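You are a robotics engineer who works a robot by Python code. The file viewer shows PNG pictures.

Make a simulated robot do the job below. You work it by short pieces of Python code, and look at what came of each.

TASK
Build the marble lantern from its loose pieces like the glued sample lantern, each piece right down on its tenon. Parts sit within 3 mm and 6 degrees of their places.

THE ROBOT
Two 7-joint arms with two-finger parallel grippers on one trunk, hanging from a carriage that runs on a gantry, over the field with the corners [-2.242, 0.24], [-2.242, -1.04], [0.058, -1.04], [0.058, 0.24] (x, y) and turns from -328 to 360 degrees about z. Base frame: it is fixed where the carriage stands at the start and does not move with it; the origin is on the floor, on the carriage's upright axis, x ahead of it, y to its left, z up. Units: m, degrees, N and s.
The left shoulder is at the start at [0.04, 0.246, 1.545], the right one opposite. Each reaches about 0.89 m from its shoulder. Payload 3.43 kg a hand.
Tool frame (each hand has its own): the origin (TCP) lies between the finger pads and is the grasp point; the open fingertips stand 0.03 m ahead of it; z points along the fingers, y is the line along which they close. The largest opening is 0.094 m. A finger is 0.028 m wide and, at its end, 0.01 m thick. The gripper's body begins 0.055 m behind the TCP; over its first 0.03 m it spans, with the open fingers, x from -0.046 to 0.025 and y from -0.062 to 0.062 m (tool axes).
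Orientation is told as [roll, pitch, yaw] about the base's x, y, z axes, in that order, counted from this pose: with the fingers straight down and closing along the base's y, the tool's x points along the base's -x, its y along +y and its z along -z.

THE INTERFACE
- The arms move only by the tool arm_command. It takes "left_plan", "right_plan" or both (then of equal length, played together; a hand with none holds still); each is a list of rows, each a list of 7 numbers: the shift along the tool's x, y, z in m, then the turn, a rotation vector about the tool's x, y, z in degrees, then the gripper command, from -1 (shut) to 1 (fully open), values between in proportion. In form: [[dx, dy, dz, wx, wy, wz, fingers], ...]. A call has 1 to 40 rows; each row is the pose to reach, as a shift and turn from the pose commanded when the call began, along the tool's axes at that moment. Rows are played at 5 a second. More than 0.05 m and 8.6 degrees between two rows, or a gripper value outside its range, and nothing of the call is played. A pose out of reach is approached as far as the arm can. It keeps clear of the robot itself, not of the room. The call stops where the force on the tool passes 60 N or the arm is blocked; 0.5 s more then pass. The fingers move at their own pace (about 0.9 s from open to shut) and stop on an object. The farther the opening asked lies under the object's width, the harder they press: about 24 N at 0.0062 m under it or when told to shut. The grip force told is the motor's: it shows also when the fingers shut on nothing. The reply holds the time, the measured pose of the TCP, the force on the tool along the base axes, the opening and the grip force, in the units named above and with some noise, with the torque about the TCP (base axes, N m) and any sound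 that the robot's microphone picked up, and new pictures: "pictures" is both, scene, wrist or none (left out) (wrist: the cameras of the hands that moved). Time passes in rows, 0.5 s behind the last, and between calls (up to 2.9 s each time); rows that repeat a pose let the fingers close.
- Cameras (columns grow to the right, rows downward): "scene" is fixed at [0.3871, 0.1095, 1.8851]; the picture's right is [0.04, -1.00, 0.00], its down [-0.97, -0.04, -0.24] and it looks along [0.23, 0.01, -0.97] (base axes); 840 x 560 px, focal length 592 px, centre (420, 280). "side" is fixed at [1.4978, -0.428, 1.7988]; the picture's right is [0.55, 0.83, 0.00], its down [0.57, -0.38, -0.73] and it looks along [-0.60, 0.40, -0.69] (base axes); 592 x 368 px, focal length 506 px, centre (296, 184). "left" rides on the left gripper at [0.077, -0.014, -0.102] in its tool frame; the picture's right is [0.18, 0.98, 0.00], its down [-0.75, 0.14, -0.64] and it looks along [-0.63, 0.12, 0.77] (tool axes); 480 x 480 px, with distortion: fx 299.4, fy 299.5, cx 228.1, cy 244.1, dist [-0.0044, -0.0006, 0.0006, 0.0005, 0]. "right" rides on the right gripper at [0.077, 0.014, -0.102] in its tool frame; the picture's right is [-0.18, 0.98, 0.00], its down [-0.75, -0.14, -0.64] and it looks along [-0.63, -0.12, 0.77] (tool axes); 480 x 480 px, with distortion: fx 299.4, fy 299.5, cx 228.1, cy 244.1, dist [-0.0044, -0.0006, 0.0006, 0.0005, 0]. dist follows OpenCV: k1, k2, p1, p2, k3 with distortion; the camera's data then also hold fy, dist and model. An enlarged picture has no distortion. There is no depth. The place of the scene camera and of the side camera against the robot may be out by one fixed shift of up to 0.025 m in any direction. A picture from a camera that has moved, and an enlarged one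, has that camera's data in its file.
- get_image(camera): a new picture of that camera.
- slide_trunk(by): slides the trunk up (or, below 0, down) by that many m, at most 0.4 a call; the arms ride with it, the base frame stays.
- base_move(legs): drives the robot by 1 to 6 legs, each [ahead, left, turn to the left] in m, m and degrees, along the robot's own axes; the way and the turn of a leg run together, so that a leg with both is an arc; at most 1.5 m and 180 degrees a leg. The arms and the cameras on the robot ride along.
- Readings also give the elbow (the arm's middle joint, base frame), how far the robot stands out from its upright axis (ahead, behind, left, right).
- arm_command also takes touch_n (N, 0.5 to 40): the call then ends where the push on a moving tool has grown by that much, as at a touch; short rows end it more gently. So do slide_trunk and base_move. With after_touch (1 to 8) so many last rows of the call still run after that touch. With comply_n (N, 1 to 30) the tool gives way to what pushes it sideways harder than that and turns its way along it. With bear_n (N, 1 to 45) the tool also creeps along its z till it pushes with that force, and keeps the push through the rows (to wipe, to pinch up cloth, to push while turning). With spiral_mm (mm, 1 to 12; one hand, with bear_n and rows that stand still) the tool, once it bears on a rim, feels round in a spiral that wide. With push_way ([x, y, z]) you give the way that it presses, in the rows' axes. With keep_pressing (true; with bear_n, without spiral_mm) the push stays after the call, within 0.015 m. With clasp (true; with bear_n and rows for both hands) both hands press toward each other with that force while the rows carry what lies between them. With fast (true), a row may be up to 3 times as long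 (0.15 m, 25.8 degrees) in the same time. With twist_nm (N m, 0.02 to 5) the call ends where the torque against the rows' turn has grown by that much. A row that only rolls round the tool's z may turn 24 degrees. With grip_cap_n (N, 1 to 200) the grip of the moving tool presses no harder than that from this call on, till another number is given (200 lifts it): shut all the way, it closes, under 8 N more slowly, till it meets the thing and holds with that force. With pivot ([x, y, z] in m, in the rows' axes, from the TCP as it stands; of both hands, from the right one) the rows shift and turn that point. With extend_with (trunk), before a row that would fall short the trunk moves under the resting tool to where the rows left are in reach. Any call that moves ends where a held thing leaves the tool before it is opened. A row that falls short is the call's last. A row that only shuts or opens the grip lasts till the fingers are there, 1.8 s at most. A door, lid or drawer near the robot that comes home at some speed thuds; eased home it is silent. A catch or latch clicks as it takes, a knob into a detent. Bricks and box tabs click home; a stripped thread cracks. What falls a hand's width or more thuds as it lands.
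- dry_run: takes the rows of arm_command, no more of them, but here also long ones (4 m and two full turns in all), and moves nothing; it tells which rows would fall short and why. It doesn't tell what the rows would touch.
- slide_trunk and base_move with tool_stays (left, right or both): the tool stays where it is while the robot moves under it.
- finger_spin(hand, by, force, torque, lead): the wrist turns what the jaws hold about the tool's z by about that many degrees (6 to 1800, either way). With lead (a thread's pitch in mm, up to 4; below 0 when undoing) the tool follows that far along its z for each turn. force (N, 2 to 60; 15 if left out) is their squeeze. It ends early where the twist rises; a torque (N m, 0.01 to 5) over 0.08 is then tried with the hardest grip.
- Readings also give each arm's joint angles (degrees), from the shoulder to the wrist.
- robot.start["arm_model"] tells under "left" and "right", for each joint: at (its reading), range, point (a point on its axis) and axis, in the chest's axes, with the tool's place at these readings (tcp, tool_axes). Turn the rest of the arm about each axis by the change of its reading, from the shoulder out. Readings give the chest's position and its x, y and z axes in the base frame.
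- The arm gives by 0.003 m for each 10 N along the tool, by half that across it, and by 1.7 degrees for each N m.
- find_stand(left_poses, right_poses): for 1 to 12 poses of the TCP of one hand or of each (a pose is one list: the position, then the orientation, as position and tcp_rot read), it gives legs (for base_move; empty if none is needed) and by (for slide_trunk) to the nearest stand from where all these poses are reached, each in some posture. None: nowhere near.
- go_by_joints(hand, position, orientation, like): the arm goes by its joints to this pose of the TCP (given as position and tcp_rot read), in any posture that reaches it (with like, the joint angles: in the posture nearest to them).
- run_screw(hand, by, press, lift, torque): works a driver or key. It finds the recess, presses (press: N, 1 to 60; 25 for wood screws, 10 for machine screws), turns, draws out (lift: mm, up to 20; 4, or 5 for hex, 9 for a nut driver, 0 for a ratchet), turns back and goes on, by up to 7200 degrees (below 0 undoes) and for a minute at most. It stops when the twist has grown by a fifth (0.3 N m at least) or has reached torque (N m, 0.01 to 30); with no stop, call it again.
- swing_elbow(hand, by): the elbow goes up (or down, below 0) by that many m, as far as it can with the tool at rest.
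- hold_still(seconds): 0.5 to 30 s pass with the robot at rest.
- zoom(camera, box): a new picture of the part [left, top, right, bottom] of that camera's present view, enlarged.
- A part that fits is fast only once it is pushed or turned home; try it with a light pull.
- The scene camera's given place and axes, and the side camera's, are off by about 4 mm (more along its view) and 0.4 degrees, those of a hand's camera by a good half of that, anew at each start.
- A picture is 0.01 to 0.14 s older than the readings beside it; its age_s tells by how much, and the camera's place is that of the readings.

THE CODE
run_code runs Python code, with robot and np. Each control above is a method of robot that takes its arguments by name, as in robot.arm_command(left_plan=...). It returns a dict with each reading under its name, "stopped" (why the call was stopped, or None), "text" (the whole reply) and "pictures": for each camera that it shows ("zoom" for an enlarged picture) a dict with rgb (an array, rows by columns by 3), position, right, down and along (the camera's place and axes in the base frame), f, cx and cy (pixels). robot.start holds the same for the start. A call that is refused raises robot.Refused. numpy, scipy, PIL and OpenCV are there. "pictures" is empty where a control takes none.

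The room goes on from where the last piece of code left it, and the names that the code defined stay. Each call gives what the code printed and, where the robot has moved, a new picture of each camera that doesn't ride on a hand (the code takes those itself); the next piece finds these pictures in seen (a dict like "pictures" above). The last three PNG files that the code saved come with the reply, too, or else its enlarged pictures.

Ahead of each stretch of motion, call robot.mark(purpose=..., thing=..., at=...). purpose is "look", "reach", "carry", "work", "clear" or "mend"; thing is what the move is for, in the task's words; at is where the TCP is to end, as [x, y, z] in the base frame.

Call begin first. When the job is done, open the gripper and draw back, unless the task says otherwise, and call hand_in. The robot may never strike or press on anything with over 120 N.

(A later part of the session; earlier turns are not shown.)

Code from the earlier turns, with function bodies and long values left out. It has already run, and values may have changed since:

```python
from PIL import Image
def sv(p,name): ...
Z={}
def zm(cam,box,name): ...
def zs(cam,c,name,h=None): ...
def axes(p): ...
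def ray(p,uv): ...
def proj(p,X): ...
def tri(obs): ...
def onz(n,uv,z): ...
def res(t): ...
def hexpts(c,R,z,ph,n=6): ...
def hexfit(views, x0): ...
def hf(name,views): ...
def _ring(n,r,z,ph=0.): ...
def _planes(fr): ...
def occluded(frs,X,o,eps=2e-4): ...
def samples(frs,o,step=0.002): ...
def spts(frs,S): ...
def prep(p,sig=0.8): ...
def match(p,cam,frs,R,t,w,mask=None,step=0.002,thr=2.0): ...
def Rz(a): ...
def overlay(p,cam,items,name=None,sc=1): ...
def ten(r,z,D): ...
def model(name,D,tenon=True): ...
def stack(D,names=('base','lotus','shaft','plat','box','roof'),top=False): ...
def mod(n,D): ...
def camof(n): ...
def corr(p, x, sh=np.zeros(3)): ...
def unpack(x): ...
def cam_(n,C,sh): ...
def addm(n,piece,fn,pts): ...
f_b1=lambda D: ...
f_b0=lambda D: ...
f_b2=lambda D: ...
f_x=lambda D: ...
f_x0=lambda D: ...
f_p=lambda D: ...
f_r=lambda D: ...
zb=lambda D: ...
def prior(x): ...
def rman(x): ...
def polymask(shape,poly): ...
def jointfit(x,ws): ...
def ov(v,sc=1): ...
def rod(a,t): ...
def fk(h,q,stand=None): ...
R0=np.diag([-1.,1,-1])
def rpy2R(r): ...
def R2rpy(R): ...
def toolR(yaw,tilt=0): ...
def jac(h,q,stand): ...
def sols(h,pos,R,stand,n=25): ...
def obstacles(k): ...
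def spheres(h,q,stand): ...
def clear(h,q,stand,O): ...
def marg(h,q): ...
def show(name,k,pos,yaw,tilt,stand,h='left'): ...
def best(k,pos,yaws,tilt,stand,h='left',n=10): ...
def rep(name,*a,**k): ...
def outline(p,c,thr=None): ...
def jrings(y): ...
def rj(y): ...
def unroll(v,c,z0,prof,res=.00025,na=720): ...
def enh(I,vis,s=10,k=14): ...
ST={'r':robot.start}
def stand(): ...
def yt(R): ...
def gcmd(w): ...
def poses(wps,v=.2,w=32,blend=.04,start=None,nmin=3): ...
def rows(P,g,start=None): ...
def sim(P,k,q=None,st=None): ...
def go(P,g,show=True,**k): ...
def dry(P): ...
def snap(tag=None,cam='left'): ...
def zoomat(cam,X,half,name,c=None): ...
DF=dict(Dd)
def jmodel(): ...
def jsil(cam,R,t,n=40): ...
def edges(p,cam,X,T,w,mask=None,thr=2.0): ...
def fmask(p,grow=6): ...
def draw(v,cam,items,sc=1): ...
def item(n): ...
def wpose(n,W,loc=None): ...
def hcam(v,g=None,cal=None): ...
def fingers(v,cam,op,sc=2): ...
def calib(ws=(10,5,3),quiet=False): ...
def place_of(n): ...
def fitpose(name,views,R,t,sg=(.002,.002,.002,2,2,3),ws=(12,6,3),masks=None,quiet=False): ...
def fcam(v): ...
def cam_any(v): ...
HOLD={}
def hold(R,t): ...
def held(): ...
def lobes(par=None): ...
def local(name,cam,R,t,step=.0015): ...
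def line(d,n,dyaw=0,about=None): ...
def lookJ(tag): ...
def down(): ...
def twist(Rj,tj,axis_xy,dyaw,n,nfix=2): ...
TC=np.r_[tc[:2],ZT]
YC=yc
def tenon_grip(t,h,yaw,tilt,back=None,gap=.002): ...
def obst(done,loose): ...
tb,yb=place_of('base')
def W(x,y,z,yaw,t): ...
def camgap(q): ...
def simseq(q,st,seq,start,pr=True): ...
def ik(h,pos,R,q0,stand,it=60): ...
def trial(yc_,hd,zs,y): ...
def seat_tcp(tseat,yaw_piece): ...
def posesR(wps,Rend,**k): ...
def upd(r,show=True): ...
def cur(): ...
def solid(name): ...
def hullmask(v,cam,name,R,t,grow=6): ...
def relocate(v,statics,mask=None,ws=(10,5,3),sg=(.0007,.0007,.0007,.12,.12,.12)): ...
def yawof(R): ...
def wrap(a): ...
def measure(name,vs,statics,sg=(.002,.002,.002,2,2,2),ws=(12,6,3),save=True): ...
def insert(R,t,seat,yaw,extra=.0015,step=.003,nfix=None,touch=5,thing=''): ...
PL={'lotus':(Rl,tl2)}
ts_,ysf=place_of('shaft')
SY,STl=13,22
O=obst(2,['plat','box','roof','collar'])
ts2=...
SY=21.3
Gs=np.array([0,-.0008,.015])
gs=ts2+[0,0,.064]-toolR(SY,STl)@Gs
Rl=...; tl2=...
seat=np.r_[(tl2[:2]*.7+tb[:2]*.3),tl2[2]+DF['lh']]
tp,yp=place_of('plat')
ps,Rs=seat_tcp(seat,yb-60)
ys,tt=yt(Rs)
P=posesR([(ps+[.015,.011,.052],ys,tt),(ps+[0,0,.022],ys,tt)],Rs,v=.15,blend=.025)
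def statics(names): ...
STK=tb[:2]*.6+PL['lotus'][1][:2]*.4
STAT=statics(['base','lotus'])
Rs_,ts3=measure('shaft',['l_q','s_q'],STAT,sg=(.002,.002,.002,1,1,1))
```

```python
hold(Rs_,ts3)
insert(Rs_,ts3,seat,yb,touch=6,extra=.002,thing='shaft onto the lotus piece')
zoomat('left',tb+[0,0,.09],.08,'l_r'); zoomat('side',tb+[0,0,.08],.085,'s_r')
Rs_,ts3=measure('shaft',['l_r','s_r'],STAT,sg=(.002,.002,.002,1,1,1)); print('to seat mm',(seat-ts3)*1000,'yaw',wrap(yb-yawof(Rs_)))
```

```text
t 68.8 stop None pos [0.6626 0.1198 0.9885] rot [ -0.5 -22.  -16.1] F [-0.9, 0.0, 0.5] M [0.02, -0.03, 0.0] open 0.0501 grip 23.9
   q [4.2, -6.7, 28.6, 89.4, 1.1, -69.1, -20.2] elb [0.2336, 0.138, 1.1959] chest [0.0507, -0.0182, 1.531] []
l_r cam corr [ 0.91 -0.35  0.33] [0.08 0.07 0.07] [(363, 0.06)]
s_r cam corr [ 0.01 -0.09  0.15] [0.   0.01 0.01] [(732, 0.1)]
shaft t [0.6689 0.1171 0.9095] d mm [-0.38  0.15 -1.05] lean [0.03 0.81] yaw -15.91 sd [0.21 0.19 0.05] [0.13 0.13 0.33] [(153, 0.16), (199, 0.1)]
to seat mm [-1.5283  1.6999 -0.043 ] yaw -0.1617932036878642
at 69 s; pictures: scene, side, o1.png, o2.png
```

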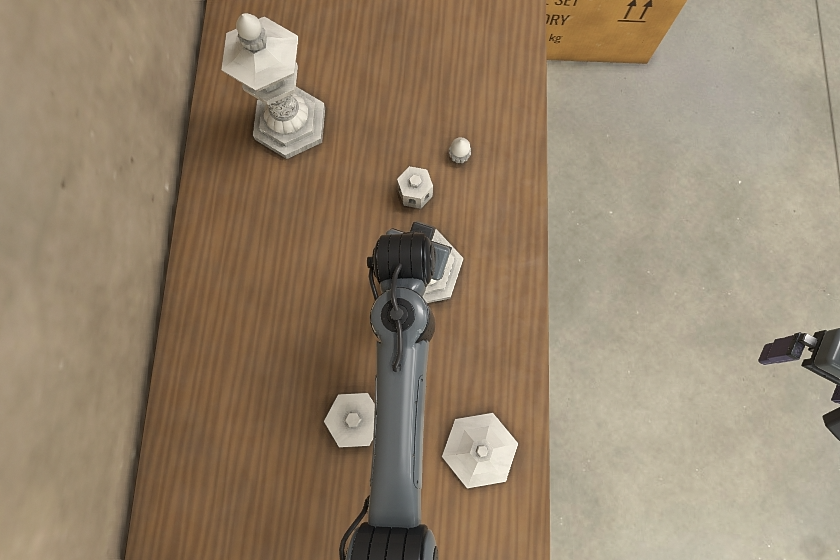

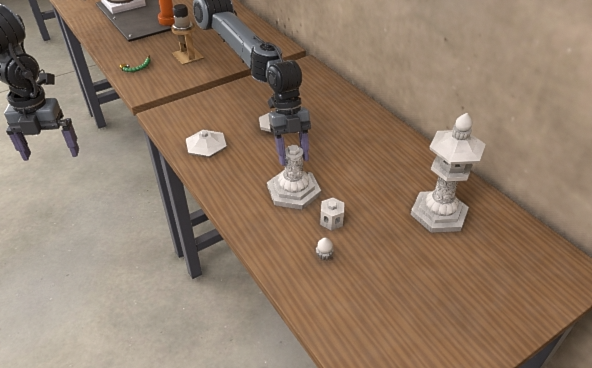

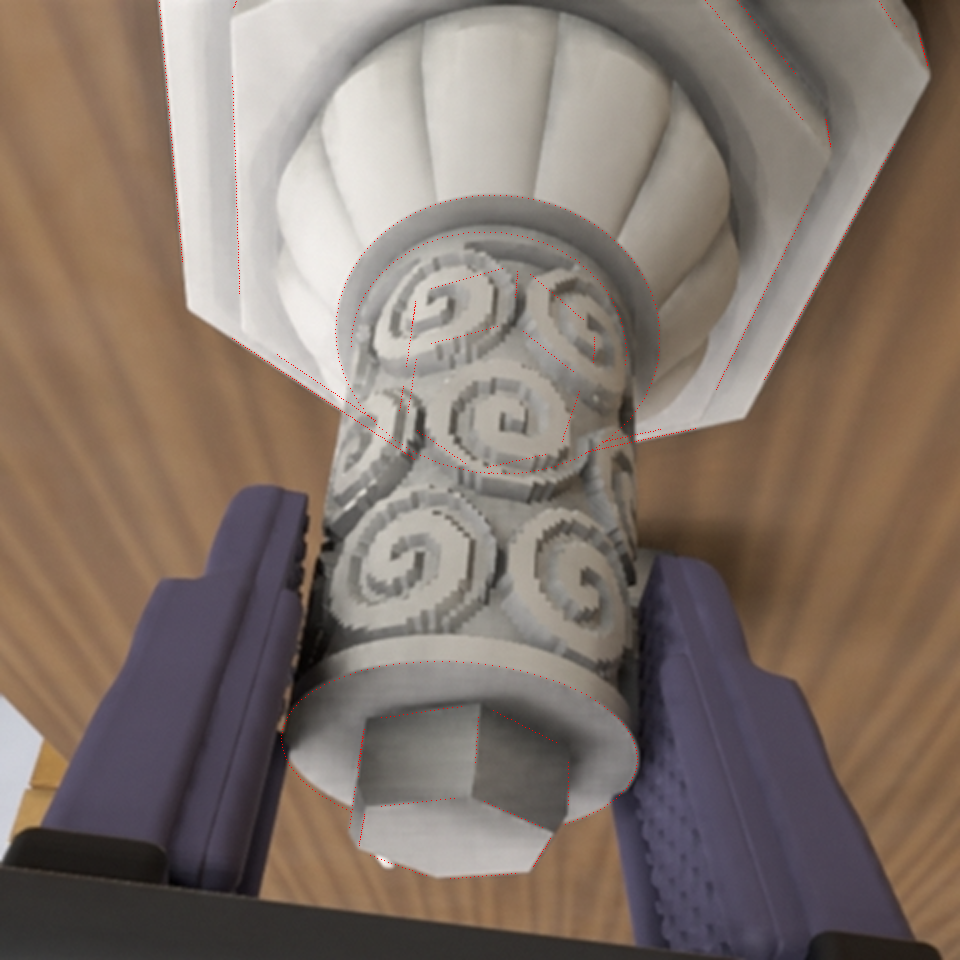

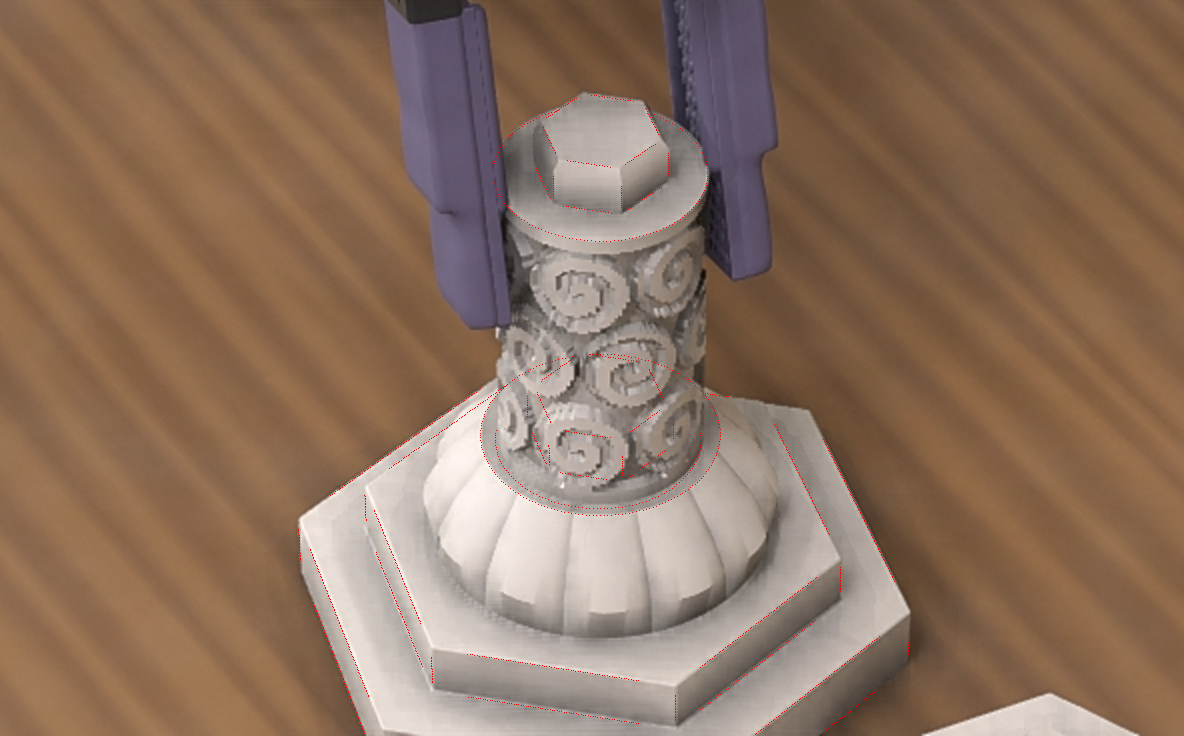

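```python
PY,PT=yp-60,8
gp=tenon_grip(tp,DF['ph'],PY,PT,back=.009,gap=.0012); hov=gp+[0,0,.032]
p0,Rr=cur(); y0,t0=yt(Rr)
P=[(p0,Rr)]*2+poses([(p0+Rz(y0)@[-.07,0,.012],y0,t0),(hov+[.015,-.005,.03],PY,PT),(hov,PY,PT)],v=.17,blend=.03)
O=obst(3,['box','roof','collar']); q=sim(P,O)
if dry(P+[(gp,toolR(PY,PT))]):
    robot.mark(purpose='reach',thing='platform (six-sided plate)',at=list(gp))
    go(P,[gcmd(.072)]*7+list(np.linspace(gcmd(.072),gcmd(.048),len(P)-7))); print(cur()[0]-hov)
    zoomat('left',tp+[0,0,.025],.065,'l_s'); zoomat('side',tb+[0,0,.08],.085,'s_s'); zoomat('scene',tb+[0,0,.08],.085,'c_s')
    Rp,tp2=fitpose('plat',[('l_s',hcam('l_s'))],Rz(yp),tp,sg=(.002,.002,.001,.1,.1,1.5))
    Image.fromarray(draw('l_s',hcam('l_s'),[('plat',Rp,tp2)],2)).save('o2.png')
    Rs_,ts3=fitpose('shaft',[(v,fcam(v)) for v in ['s_s','c_s']],Rz(yb),seat,sg=(.002,.002,.0005,.1,.1,2)); print('shaft off',(ts3-seat)*1000)
    Image.fromarray(draw('c_s',fcam('c_s'),[('shaft',Rs_,ts3)]+STAT,1)).save('o1.png')
```

```text
sim ok True n 14 q [-28. -18.  41. 112. -34. -69.  -7.] clr 0.039 mar 3 elb [0.038 0.171 1.23 ]
every row is in reach
t 73.6 stop None pos [0.3922 0.2249 0.9387] rot [ -0.2  -7.6 -24.3] F [0.4, 0.0, -0.1] M [-0.01, 0.02, 0.02] open 0.0482 grip 0.1
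   q [-32.3, -9.3, 36.0, 110.7, -43.7, -66.5, 10.0] elb [0.0398, 0.2206, 1.2307] chest [0.0508, -0.0182, 1.5305] []
[-0.0004  0.0014 -0.0023]
plat t [0.3929 0.2248 0.8483] d mm [ 0.87  1.01 -0.99] lean [-0.01 -0.02] yaw 35.42 sd [0.1  0.07 0.18] [0.09 0.09 0.21] [(392, 0.06)]
shaft t [0.6676 0.1186 0.9092] d mm [ 0.25 -0.23 -0.34] lean [-0.01 -0.01] yaw 44.00 sd [0.1  0.11 0.08] [0.07 0.07 0.5 ] [(320, 0.06), (307, 0.05)]
shaft off [ 0.2479 -0.2334 -0.3403]
at 74 s; pictures: scene, side, o2.png, o1.png
```

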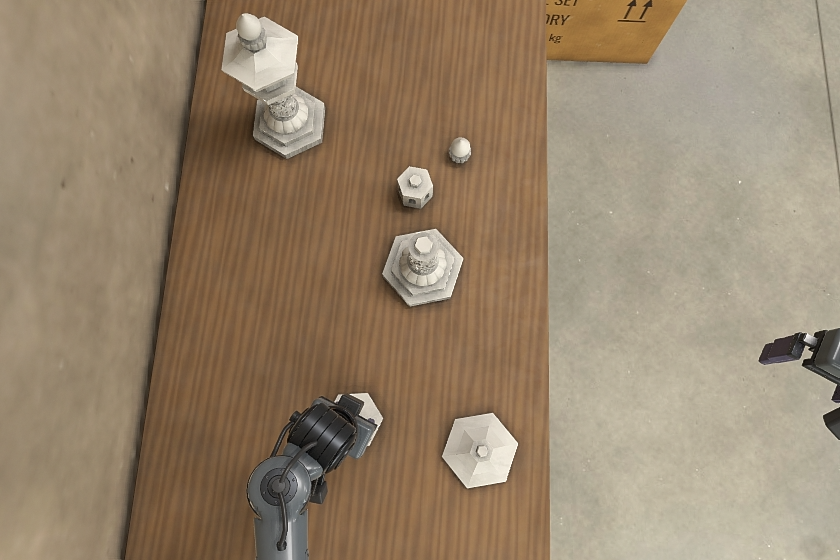

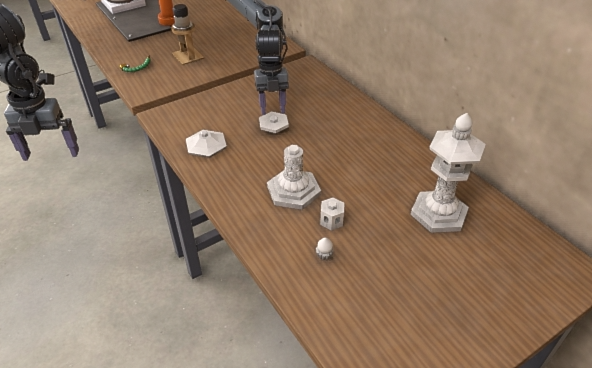

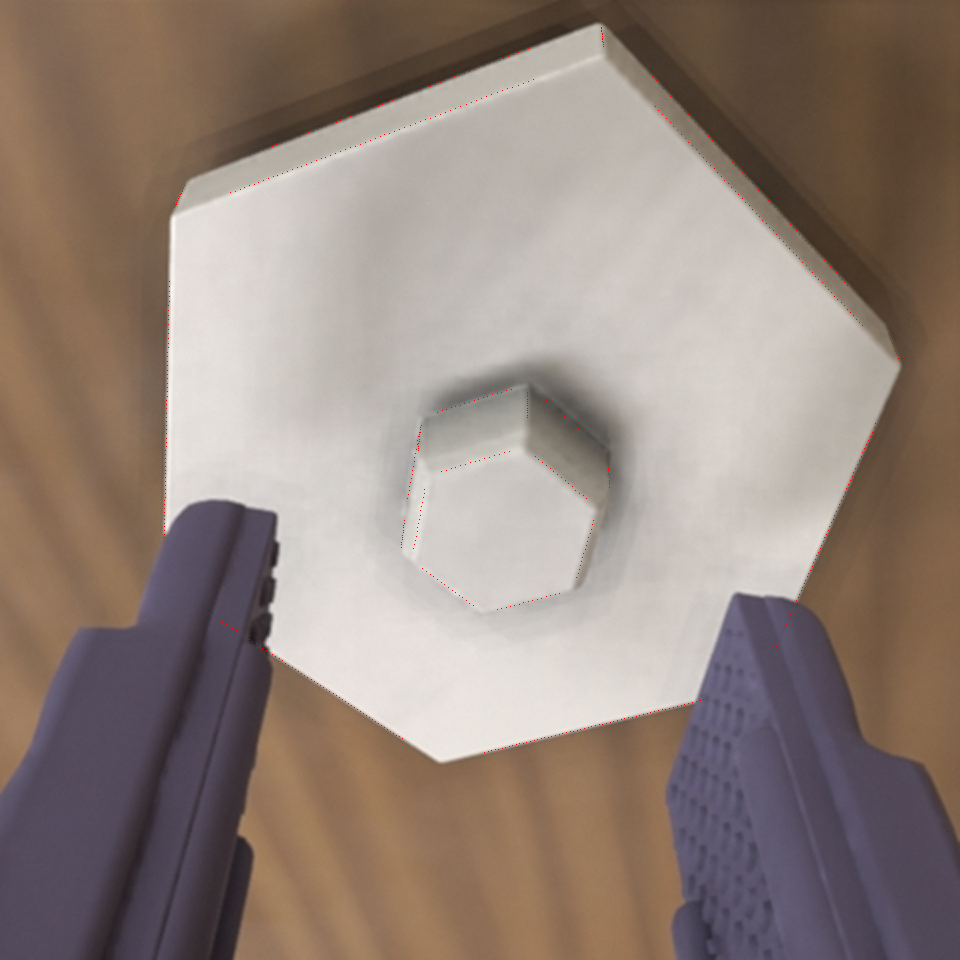

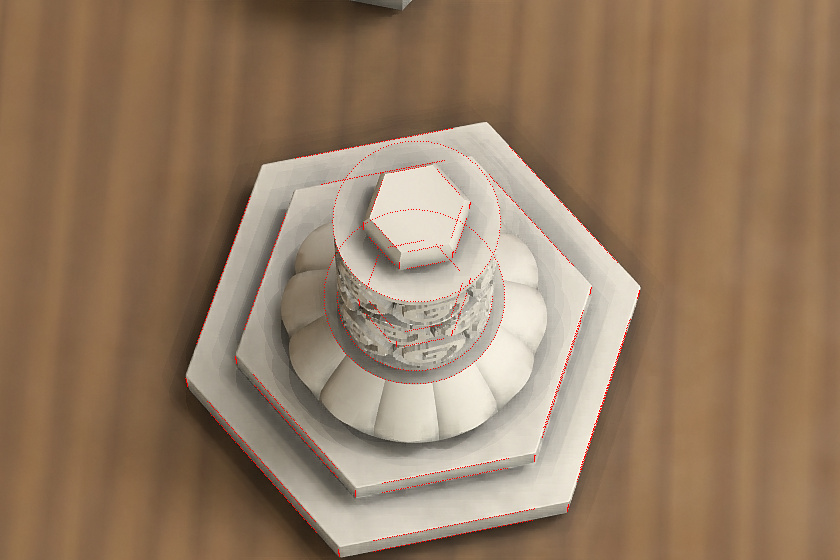

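```python
PL['shaft']=(Rs_,ts3); STAT=statics(['base','lotus','shaft'])
def grab(name,R,t,g,yaw,tilt,w0,w1,thing,tag,zh=.025,half=.065,pre=.012,sg=(.002,.002,.001,1,1,2)):
    P=poses([(g+[0,0,pre],yaw,tilt),(g,yaw,tilt)],v=.055)
    assert dry(P)
    robot.mark(purpose='reach',thing=thing,at=list(g))
    go(P+[P[-1]],list(np.linspace(gcmd(w0),gcmd(w1),len(P)))+[-1]); print(cur()[0]-g)
    zoomat('left',t+[0,0,zh],half,tag)
    R,t=fitpose(name,[(tag,hcam(tag))],R,t,sg=sg); hold(R,t); print('in hand',HOLD['t'])
    Image.fromarray(draw(tag,hcam(tag),[(name,R,t)],2)).save('o3.png'); return R,t
PY=yawof(Rp)-60; gp=tenon_grip(tp2,DF['ph'],PY,PT,back=.009,gap=.0015)+Rz(PY)@[0,.0005,0]
Rp,tp3=grab('plat',Rp,tp2,gp,PY,PT,.046,.036,'platform (six-sided plate)','l_t')
seat=np.r_[ts3[:2]*.5+tb[:2]*.5,ts3[2]+DF['sh']]
ps,Rs=seat_tcp(seat,yb); ys,tt=yt(Rs); print(ps,ys,tt); p0=cur()[0]
P=posesR([(p0+[.005,-.002,.07],PY,PT),(ps+[-.10,.038,.045],ys,tt),(ps+[0,0,.04],ys,tt),(ps+[0,0,.022],ys,tt)],Rs,v=.16,blend=.03)
print([(round(float(np.hypot(*((p+R@HOLD['t'])[:2]-tb[:2]))),3),round(float((p+R@HOLD['t'])[2]),3)) for p,R in P]); sim(P,O)
if .021<ST['r']['left_opening']<.026 and dry(P):
    robot.mark(purpose='carry',thing='platform onto the shaft',at=list(ps))
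    go(P,-1)
    zoomat('left',tb+[0,0,.16],.085,'l_u'); zoomat('side',tb+[0,0,.125],.095,'s_u')
    Rp,tp3=measure('plat',['l_u','s_u'],STAT); print('to seat mm',(seat-tp3)*1000,'yaw',wrap(yb-yawof(Rp)))
```

```text
every row is in reach
t 75.5 stop None pos [0.3937 0.2249 0.9083] rot [  0.2  -8.4 -24.9] F [-0.9, -0.7, 0.3] M [-0.02, 0.07, 0.04] open 0.0236 grip 24.3
   q [-33.7, -5.1, 30.2, 105.2, -34.0, -60.9, 6.4] elb [0.0421, 0.2449, 1.2315] chest [0.0508, -0.0183, 1.5305] []
[ 0.     -0.      0.0001]
plat t [0.3921 0.2249 0.8485] d mm [-0.84  0.11  0.14] lean [-0.08  0.14] yaw 35.42 sd [0.16 0.12 0.17] [0.27 0.23 0.21] [(333, 0.04)]
in hand [ 0.0103 -0.0009  0.059 ]
[0.6693 0.1187 1.0494] -16.325216265137932 8.301640077187537
[(0.295, 0.857), (0.293, 0.878), (0.286, 0.908), (0.266, 0.931), (0.241, 0.949), (0.215, 0.966), (0.19, 0.982), (0.164, 0.999), (0.138, 1.015), (0.11, 1.028), (0.079, 1.032), (0.048, 1.032), (0.017, 1.028), (0.0, 1.019), (0.0, 1.011)]
sim ok True n 15 q [ 11.   2.  24.  93. -13. -96.   0.] clr 0.113 mar 3 elb [0.288 0.161 1.204]
every row is in reach
t 81.5 stop None pos [0.6707 0.1196 1.0696] rot [  0.3  -8.3 -16. ] F [-0.4, -0.3, -3.6] M [-0.01, 0.0, 0.02] open 0.0236 grip 24.0
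   q [39.9, 54.9, -51.1, 84.4, -73.8, -29.6, 115.3] elb [0.4535, 0.3448, 1.3809] chest [0.0497, -0.0197, 1.5301] []
l_u cam corr [-0.67 -0.1  -0.73] [ 0.05 -0.09 -0.02] [(341, 0.08)]
s_u cam corr [-0.01 -0.12  0.17] [ 0.    0.   -0.01] [(666, 0.11)]
plat t [0.6679 0.1187 1.0107] d mm [-1.01 -0.81  0.98] lean [ 0.39 -0.04] yaw 44.12 sd [0.1  0.1  0.08] [0.21 0.16 0.14] [(260, 0.12), (376, 0.12)]
to seat mm [ -0.3553  -0.1497 -21.2368] yaw -0.19157288058601551
at 81 s; pictures: scene, side, o3.png, o1.png, o2.png
```

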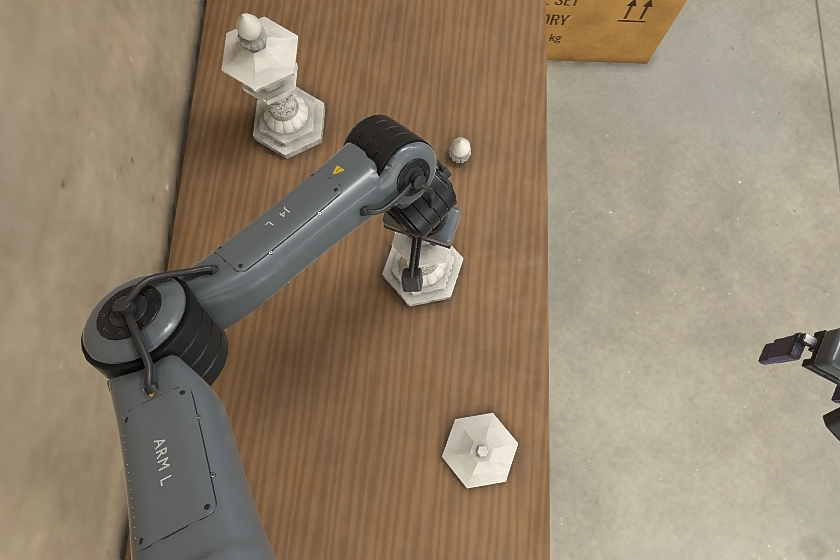

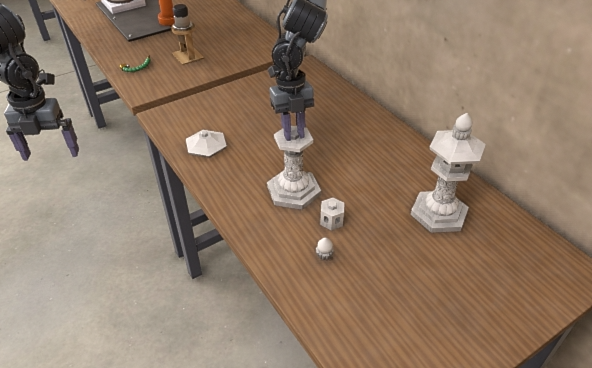

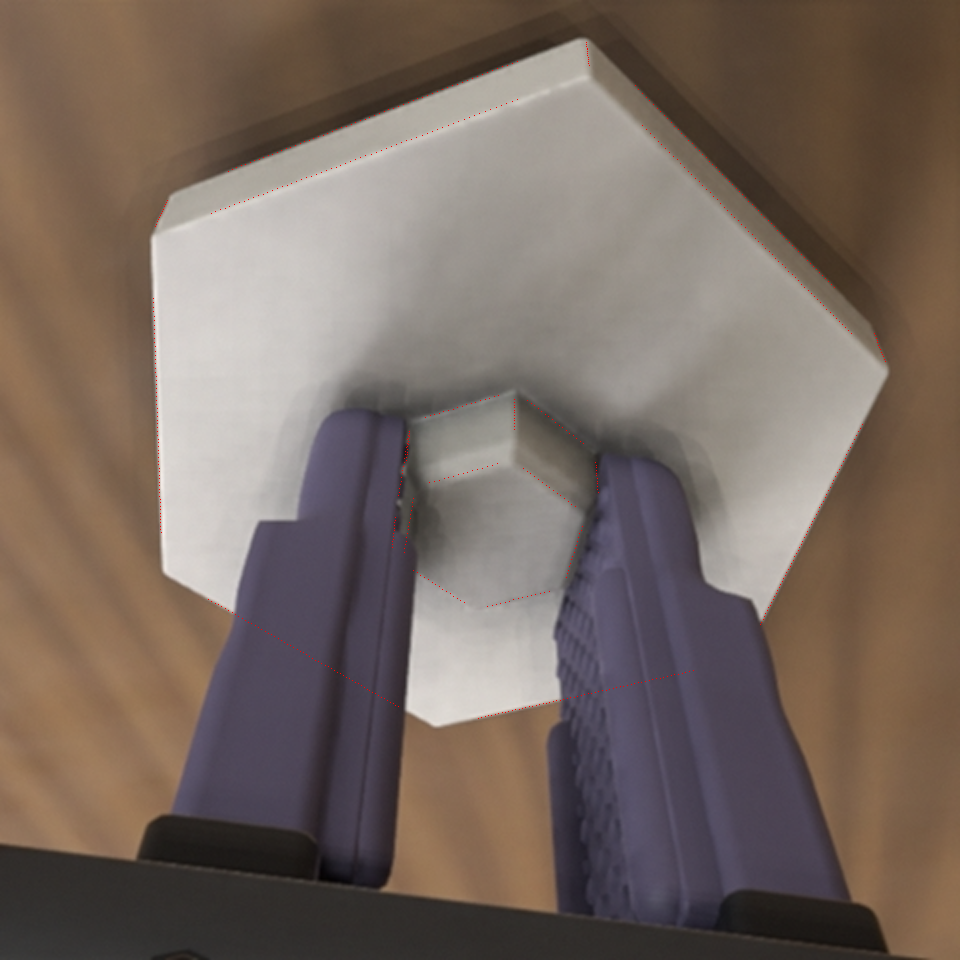

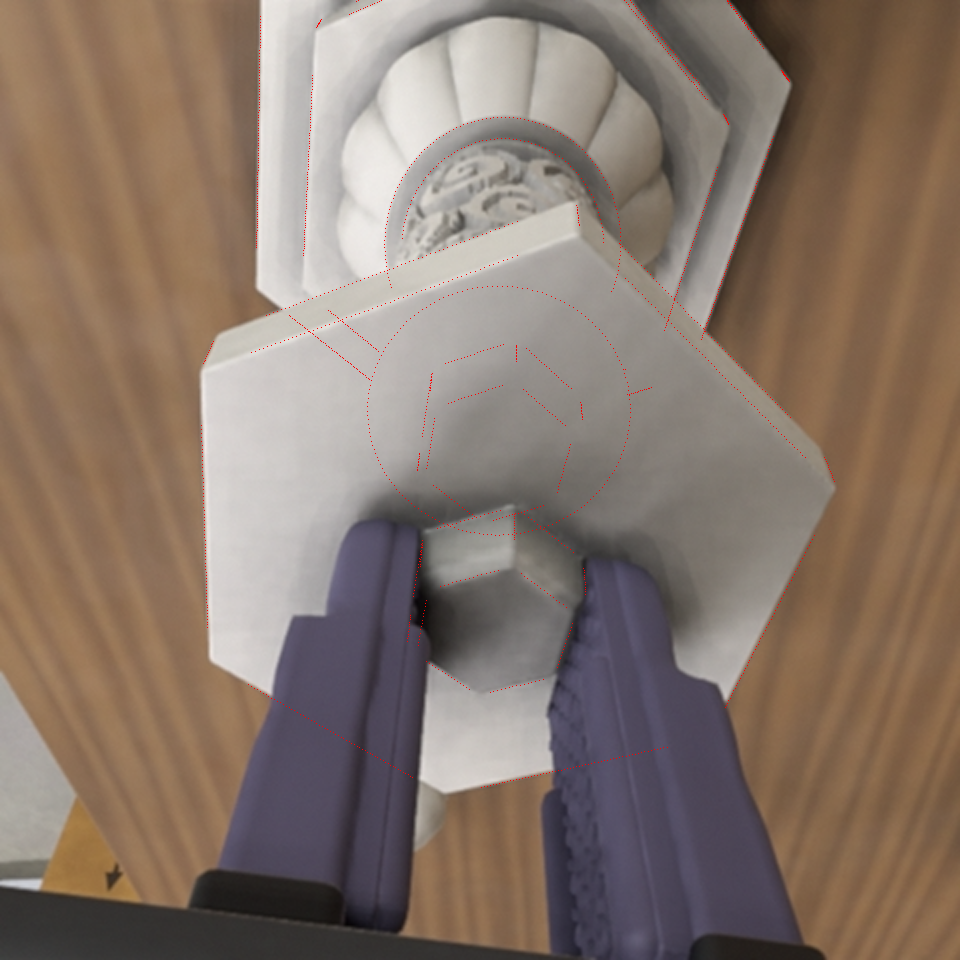

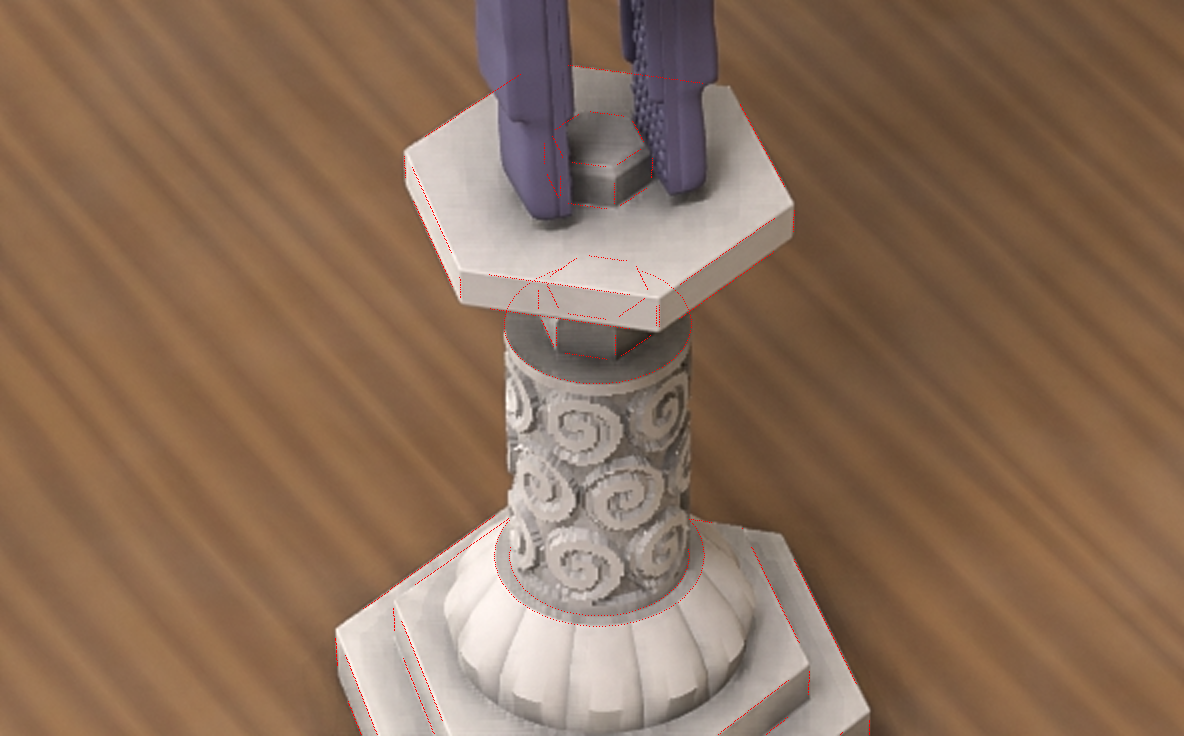

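```python
hold(Rp,tp3)
insert(Rp,tp3,seat,yb,touch=6,extra=.0025,thing='platform onto the shaft')
zoomat('left',tb+[0,0,.15],.085,'l_v'); zoomat('side',tb+[0,0,.115],.095,'s_v')
Rp,tp3=measure('plat',['l_v','s_v'],STAT); print('to seat mm',(seat-tp3)*1000,'yaw',wrap(yb-yawof(Rp)))
```

```text
t 84.1 stop stopped in row 8 (left hand): the force on the tool changed by as much as was asked; the commanded pose now lies on the row's line, as far along as the tool got pos [0.6692 0.1181 1.0496] rot [  0.3  -8.3 -16.4] F [-0.8, 0.7, -3.4] M [-0.01, -0.01, 0.0] open 0.0236 grip 24.3
   q [38.6, 53.8, -51.9, 82.1, -70.4, -29.9, 112.3] elb [0.4525, 0.3425, 1.3723] chest [0.0498, -0.0197, 1.5301] []
l_v cam corr [ 0.19 -0.49  0.47] [ 0.02 -0.01  0.06] [(310, 0.06)]
s_v cam corr [ 0.   -0.07  0.23] [ 0.  0. -0.] [(747, 0.1)]
plat t [0.6673 0.1182 0.9896] d mm [ 0.84  1.03 -1.18] lean [0.29 0.02] yaw 43.69 sd [0.1  0.1  0.08] [0.2  0.16 0.16] [(297, 0.13), (395, 0.14)]
to seat mm [ 0.2431  0.4027 -0.094 ] yaw 0.2357414833922391
at 84 s; pictures: scene, side, o1.png, o2.png
```

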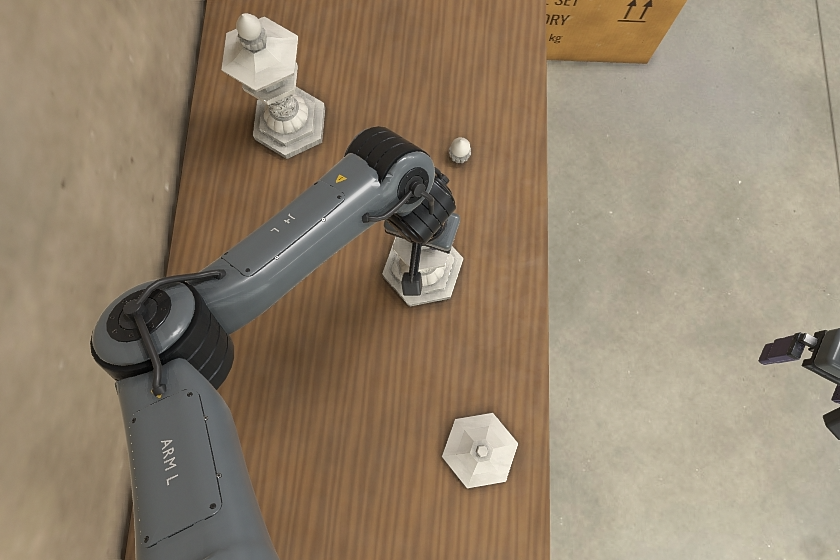

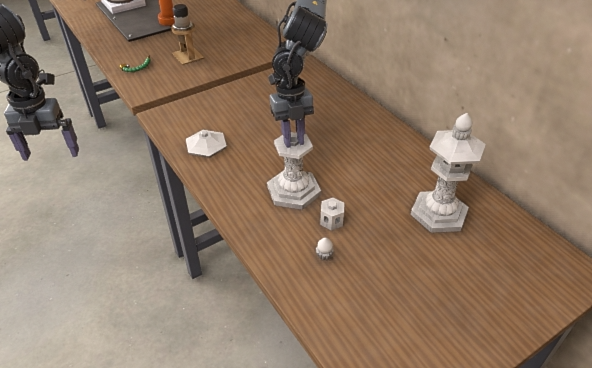

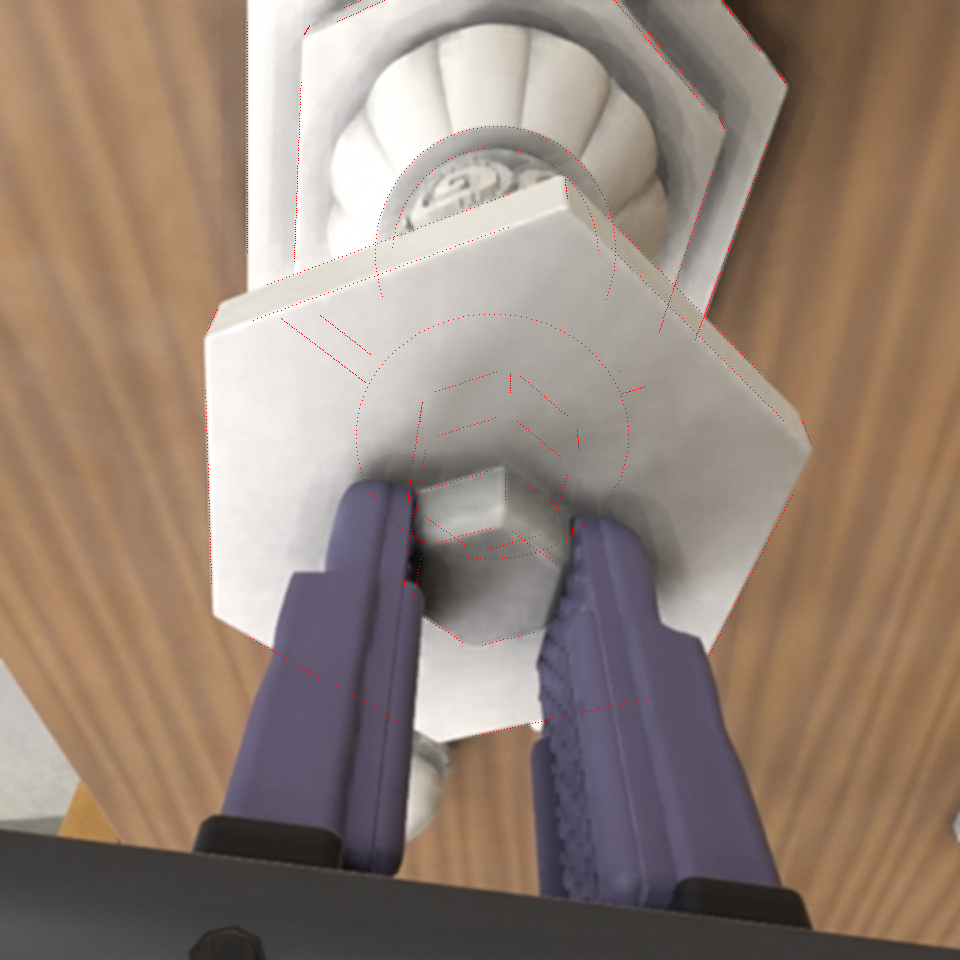

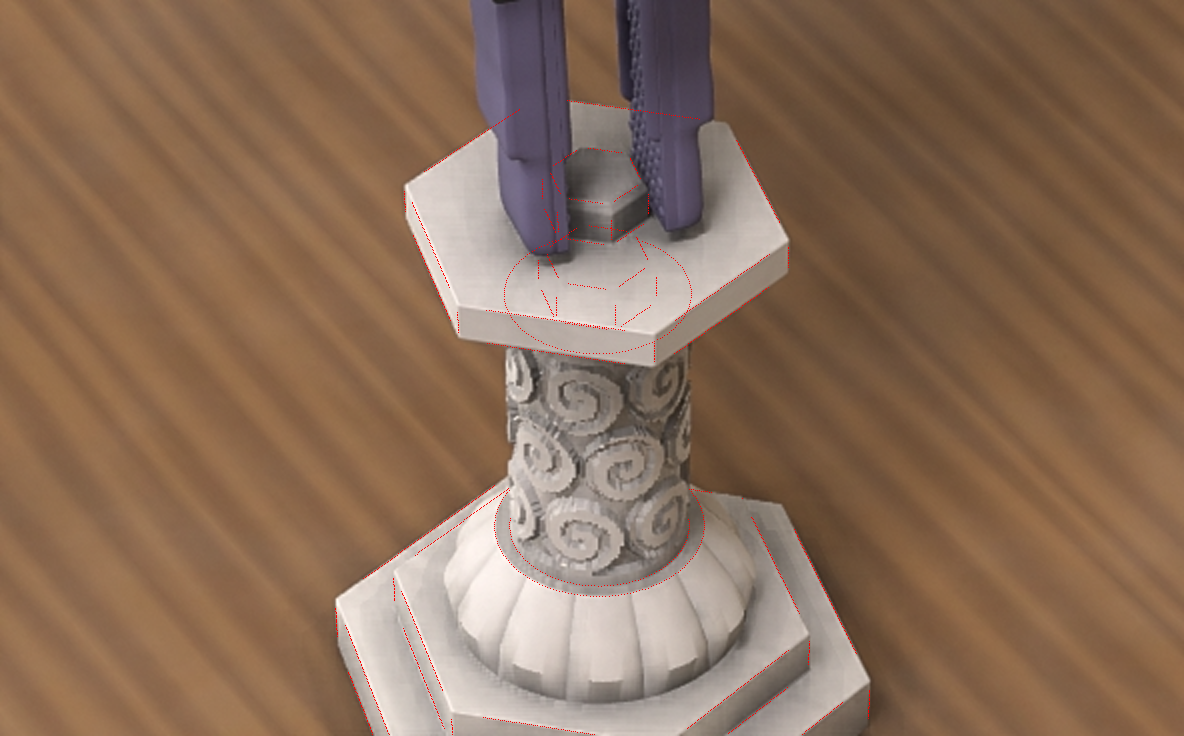

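```python
PL['plat']=(Rp,tp3); STAT=statics(['base','lotus','shaft','plat'])
tx,yx=place_of('box'); XY,XT=yx-60,6
Gx=np.array([.002,-.0005,.016]); gx=tx+[0,0,.038]-toolR(XY,XT)@Gx; hov=gx+[0,0,.052]; print(gx)
p0,Rr=cur(); y0,t0=yt(Rr)
P=[(p0,Rr)]+poses([(p0+[0,0,.036],y0,t0),(hov+[0,0,.12],XY,XT)],v=.14,blend=.02)
O=obst(4,['roof','collar']); q=sim(P,O); st=stand(); st[3]-=.12
sim([(hov,toolR(XY,XT)),(gx,toolR(XY,XT))],O,q,st)
print([(round(float(np.hypot(*(p[:2]-tb[:2]))),3),round(float((p+R@[.014,0,.03])[2]),3)) for p,R in P])
if dry(P+[(gx+[0,0,.12],toolR(XY,XT))]):
    robot.mark(purpose='reach',thing='fire box (piece with windows)',at=list(gx))
    go(P,[gcmd(.045)]+list(np.linspace(gcmd(.05),gcmd(.082),len(P)-1))); print(cur()[0]-hov-[0,0,.12])
    st=stand(); st[3]-=.12; print('clear after sinking',clear('left',np.array(ST['r']['left_joint angles']),st,O))
    sim([(gx,toolR(XY,XT))],O,None,st)
    zoomat('side',tb+[0,0,.2],.16,'s_w'); sv(Z['s_w'],'o1.png'); sv(ST['img'],'h0.png')
```

```text
[0.8148 0.1396 0.9034]
sim ok True n 11 q [ 68.  28. -51.   6. -66. -24.  42.] clr 0.071 mar 4 elb [0.521 0.173 1.43 ]
sim ok True n 2 q [ 58.  26. -13.   6. -44. -49.  11.] clr 0.019 mar 4 elb [0.508 0.186 1.274]
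[(0.002, 1.018), (0.002, 1.025), (0.004, 1.042), (0.023, 1.052), (0.044, 1.051), (0.066, 1.05), (0.087, 1.048), (0.109, 1.047), (0.13, 1.045), (0.144, 1.044), (0.149, 1.044)]
every row is in reach
t 88.1 stop None pos [0.8144 0.1396 1.0735] rot [  0.1  -5.9 -39. ] F [0.4, 0.3, -0.4] M [-0.01, -0.01, 0.0] open 0.0814 grip 0.0
   q [66.0, 29.9, -53.1, 11.1, -67.6, -22.7, 46.1] elb [0.5213, 0.1854, 1.4235] chest [0.0499, -0.0197, 1.5304] []
[-0.0004  0.0001 -0.0019]
clear after sinking 0.033158032826127386
sim ok True n 1 q [ 58.  26. -12.   6. -44. -49.  11.] clr 0.019 mar 4 elb [0.508 0.186 1.274]
at 88 s; pictures: scene, side, o1.png, h0.png
```

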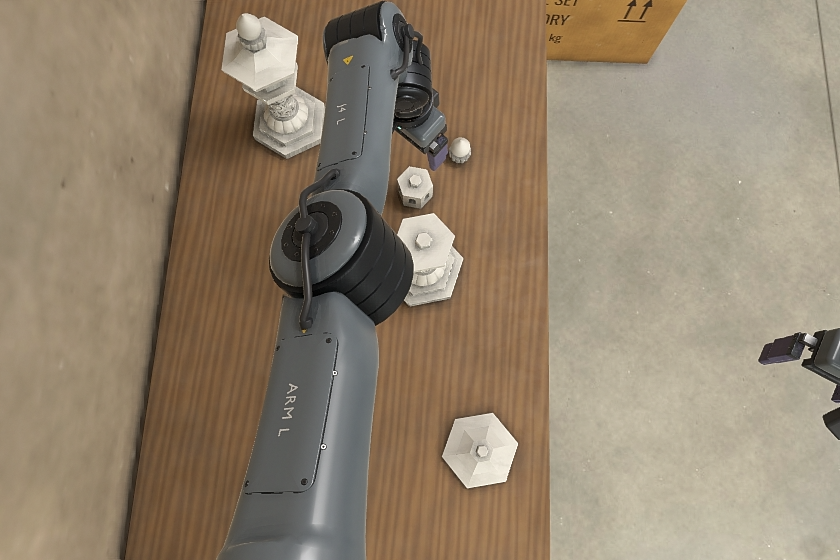

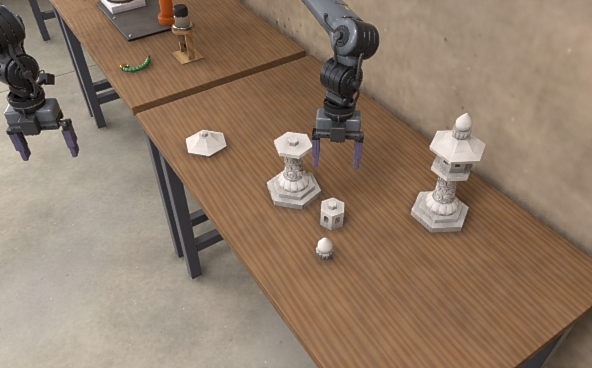

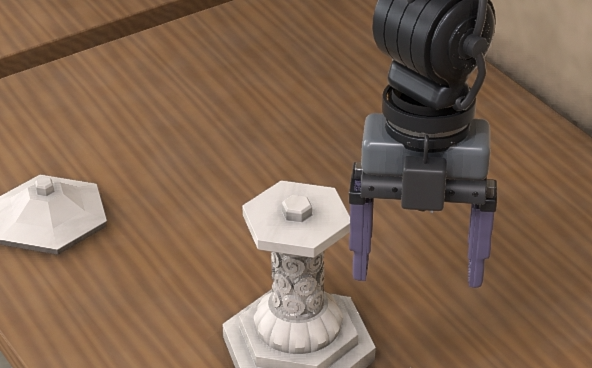

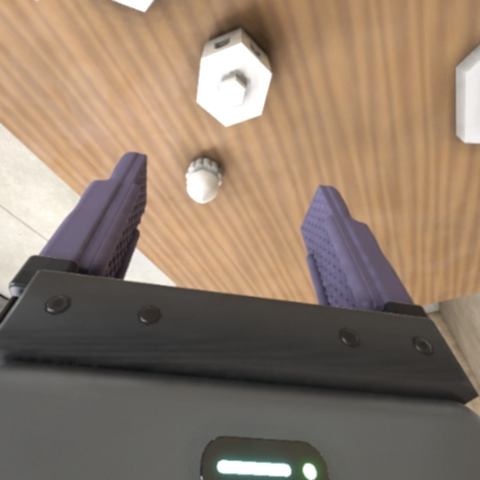

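```python
Z['c_start']=robot.start['pictures']['scene']
Image.fromarray(Z['c_start']['rgb'][290:390,600:700]).resize((800,800),Image.BICUBIC).save('o1.png')
c=fcam('c_start')
for uv in [(645,360),(629,352),(640,376),(661,367),(651,343)]: print(uv,R0.T@(onz(c,uv,1.246)-np.array([.5559,-.1461,1.134])))
zoomat('left',tx+[0,0,.04],.06,'l_w')
Rx,tx2=fitpose('box',[('l_w',hcam('l_w'))],Rz(yx),tx,sg=(.002,.002,.001,.1,.1,1.5))
zoomat('side',TC+[0,0,.03],.05,'s_x'); zoomat('scene',TC+[0,0,.03],.05,'c_x')
vs=[(v,fcam(v)) for v in ['s_x','c_x']]
Rc,tc=fitpose('collarJ',vs,Rz(YC),TC,sg=(.002,.002,.0003,.2,.2,3))
Rj,tj=fitpose('jewel',vs,np.eye(3),tc+[0,0,.021],sg=(.001,.001,.001,2,2,.01)); print('jewel-seat',(tj-tc-[0,0,.021])*1000)
Image.fromarray(draw('s_x',vs[0][1],[('collarJ',Rc,tc),('jewel',Rj,tj)],2)).save('o2.png')
```

```text
(645, 360) [ 0.0852  0.0131 -0.112 ]
(629, 352) [ 0.0772  0.0304 -0.112 ]
(640, 376) [ 0.103   0.0193 -0.112 ]
(661, 367) [ 0.0921 -0.0042 -0.112 ]
(651, 343) [ 0.0661  0.0056 -0.112 ]
box t [0.8135 0.1393 0.849 ] d mm [-0.75 -0.1  -0.34] lean [-0.01  0.  ] yaw 21.13 sd [0.1  0.08 0.34] [0.08 0.08 0.18] [(491, 0.02)]
collarJ t [0.8951 0.0581 0.8493] d mm [ 0.25 -0.08 -0.09] lean [0.01 0.01] yaw 31.81 sd [0.11 0.09 0.08] [0.18 0.19 0.24] [(47, 0.02), (46, 0.05)]
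jewel t [0.8954 0.0584 0.8704] d mm [0.27 0.3  0.12] lean [-0.11 -0.05] yaw -0.00 sd [0.16 0.15 0.09] [0.57 0.54 0.01] [(101, 0.04), (81, 0.02)]
jewel-seat [0.2715 0.2994 0.123 ]
at 88 s; pictures: o1.png, o2.png
```

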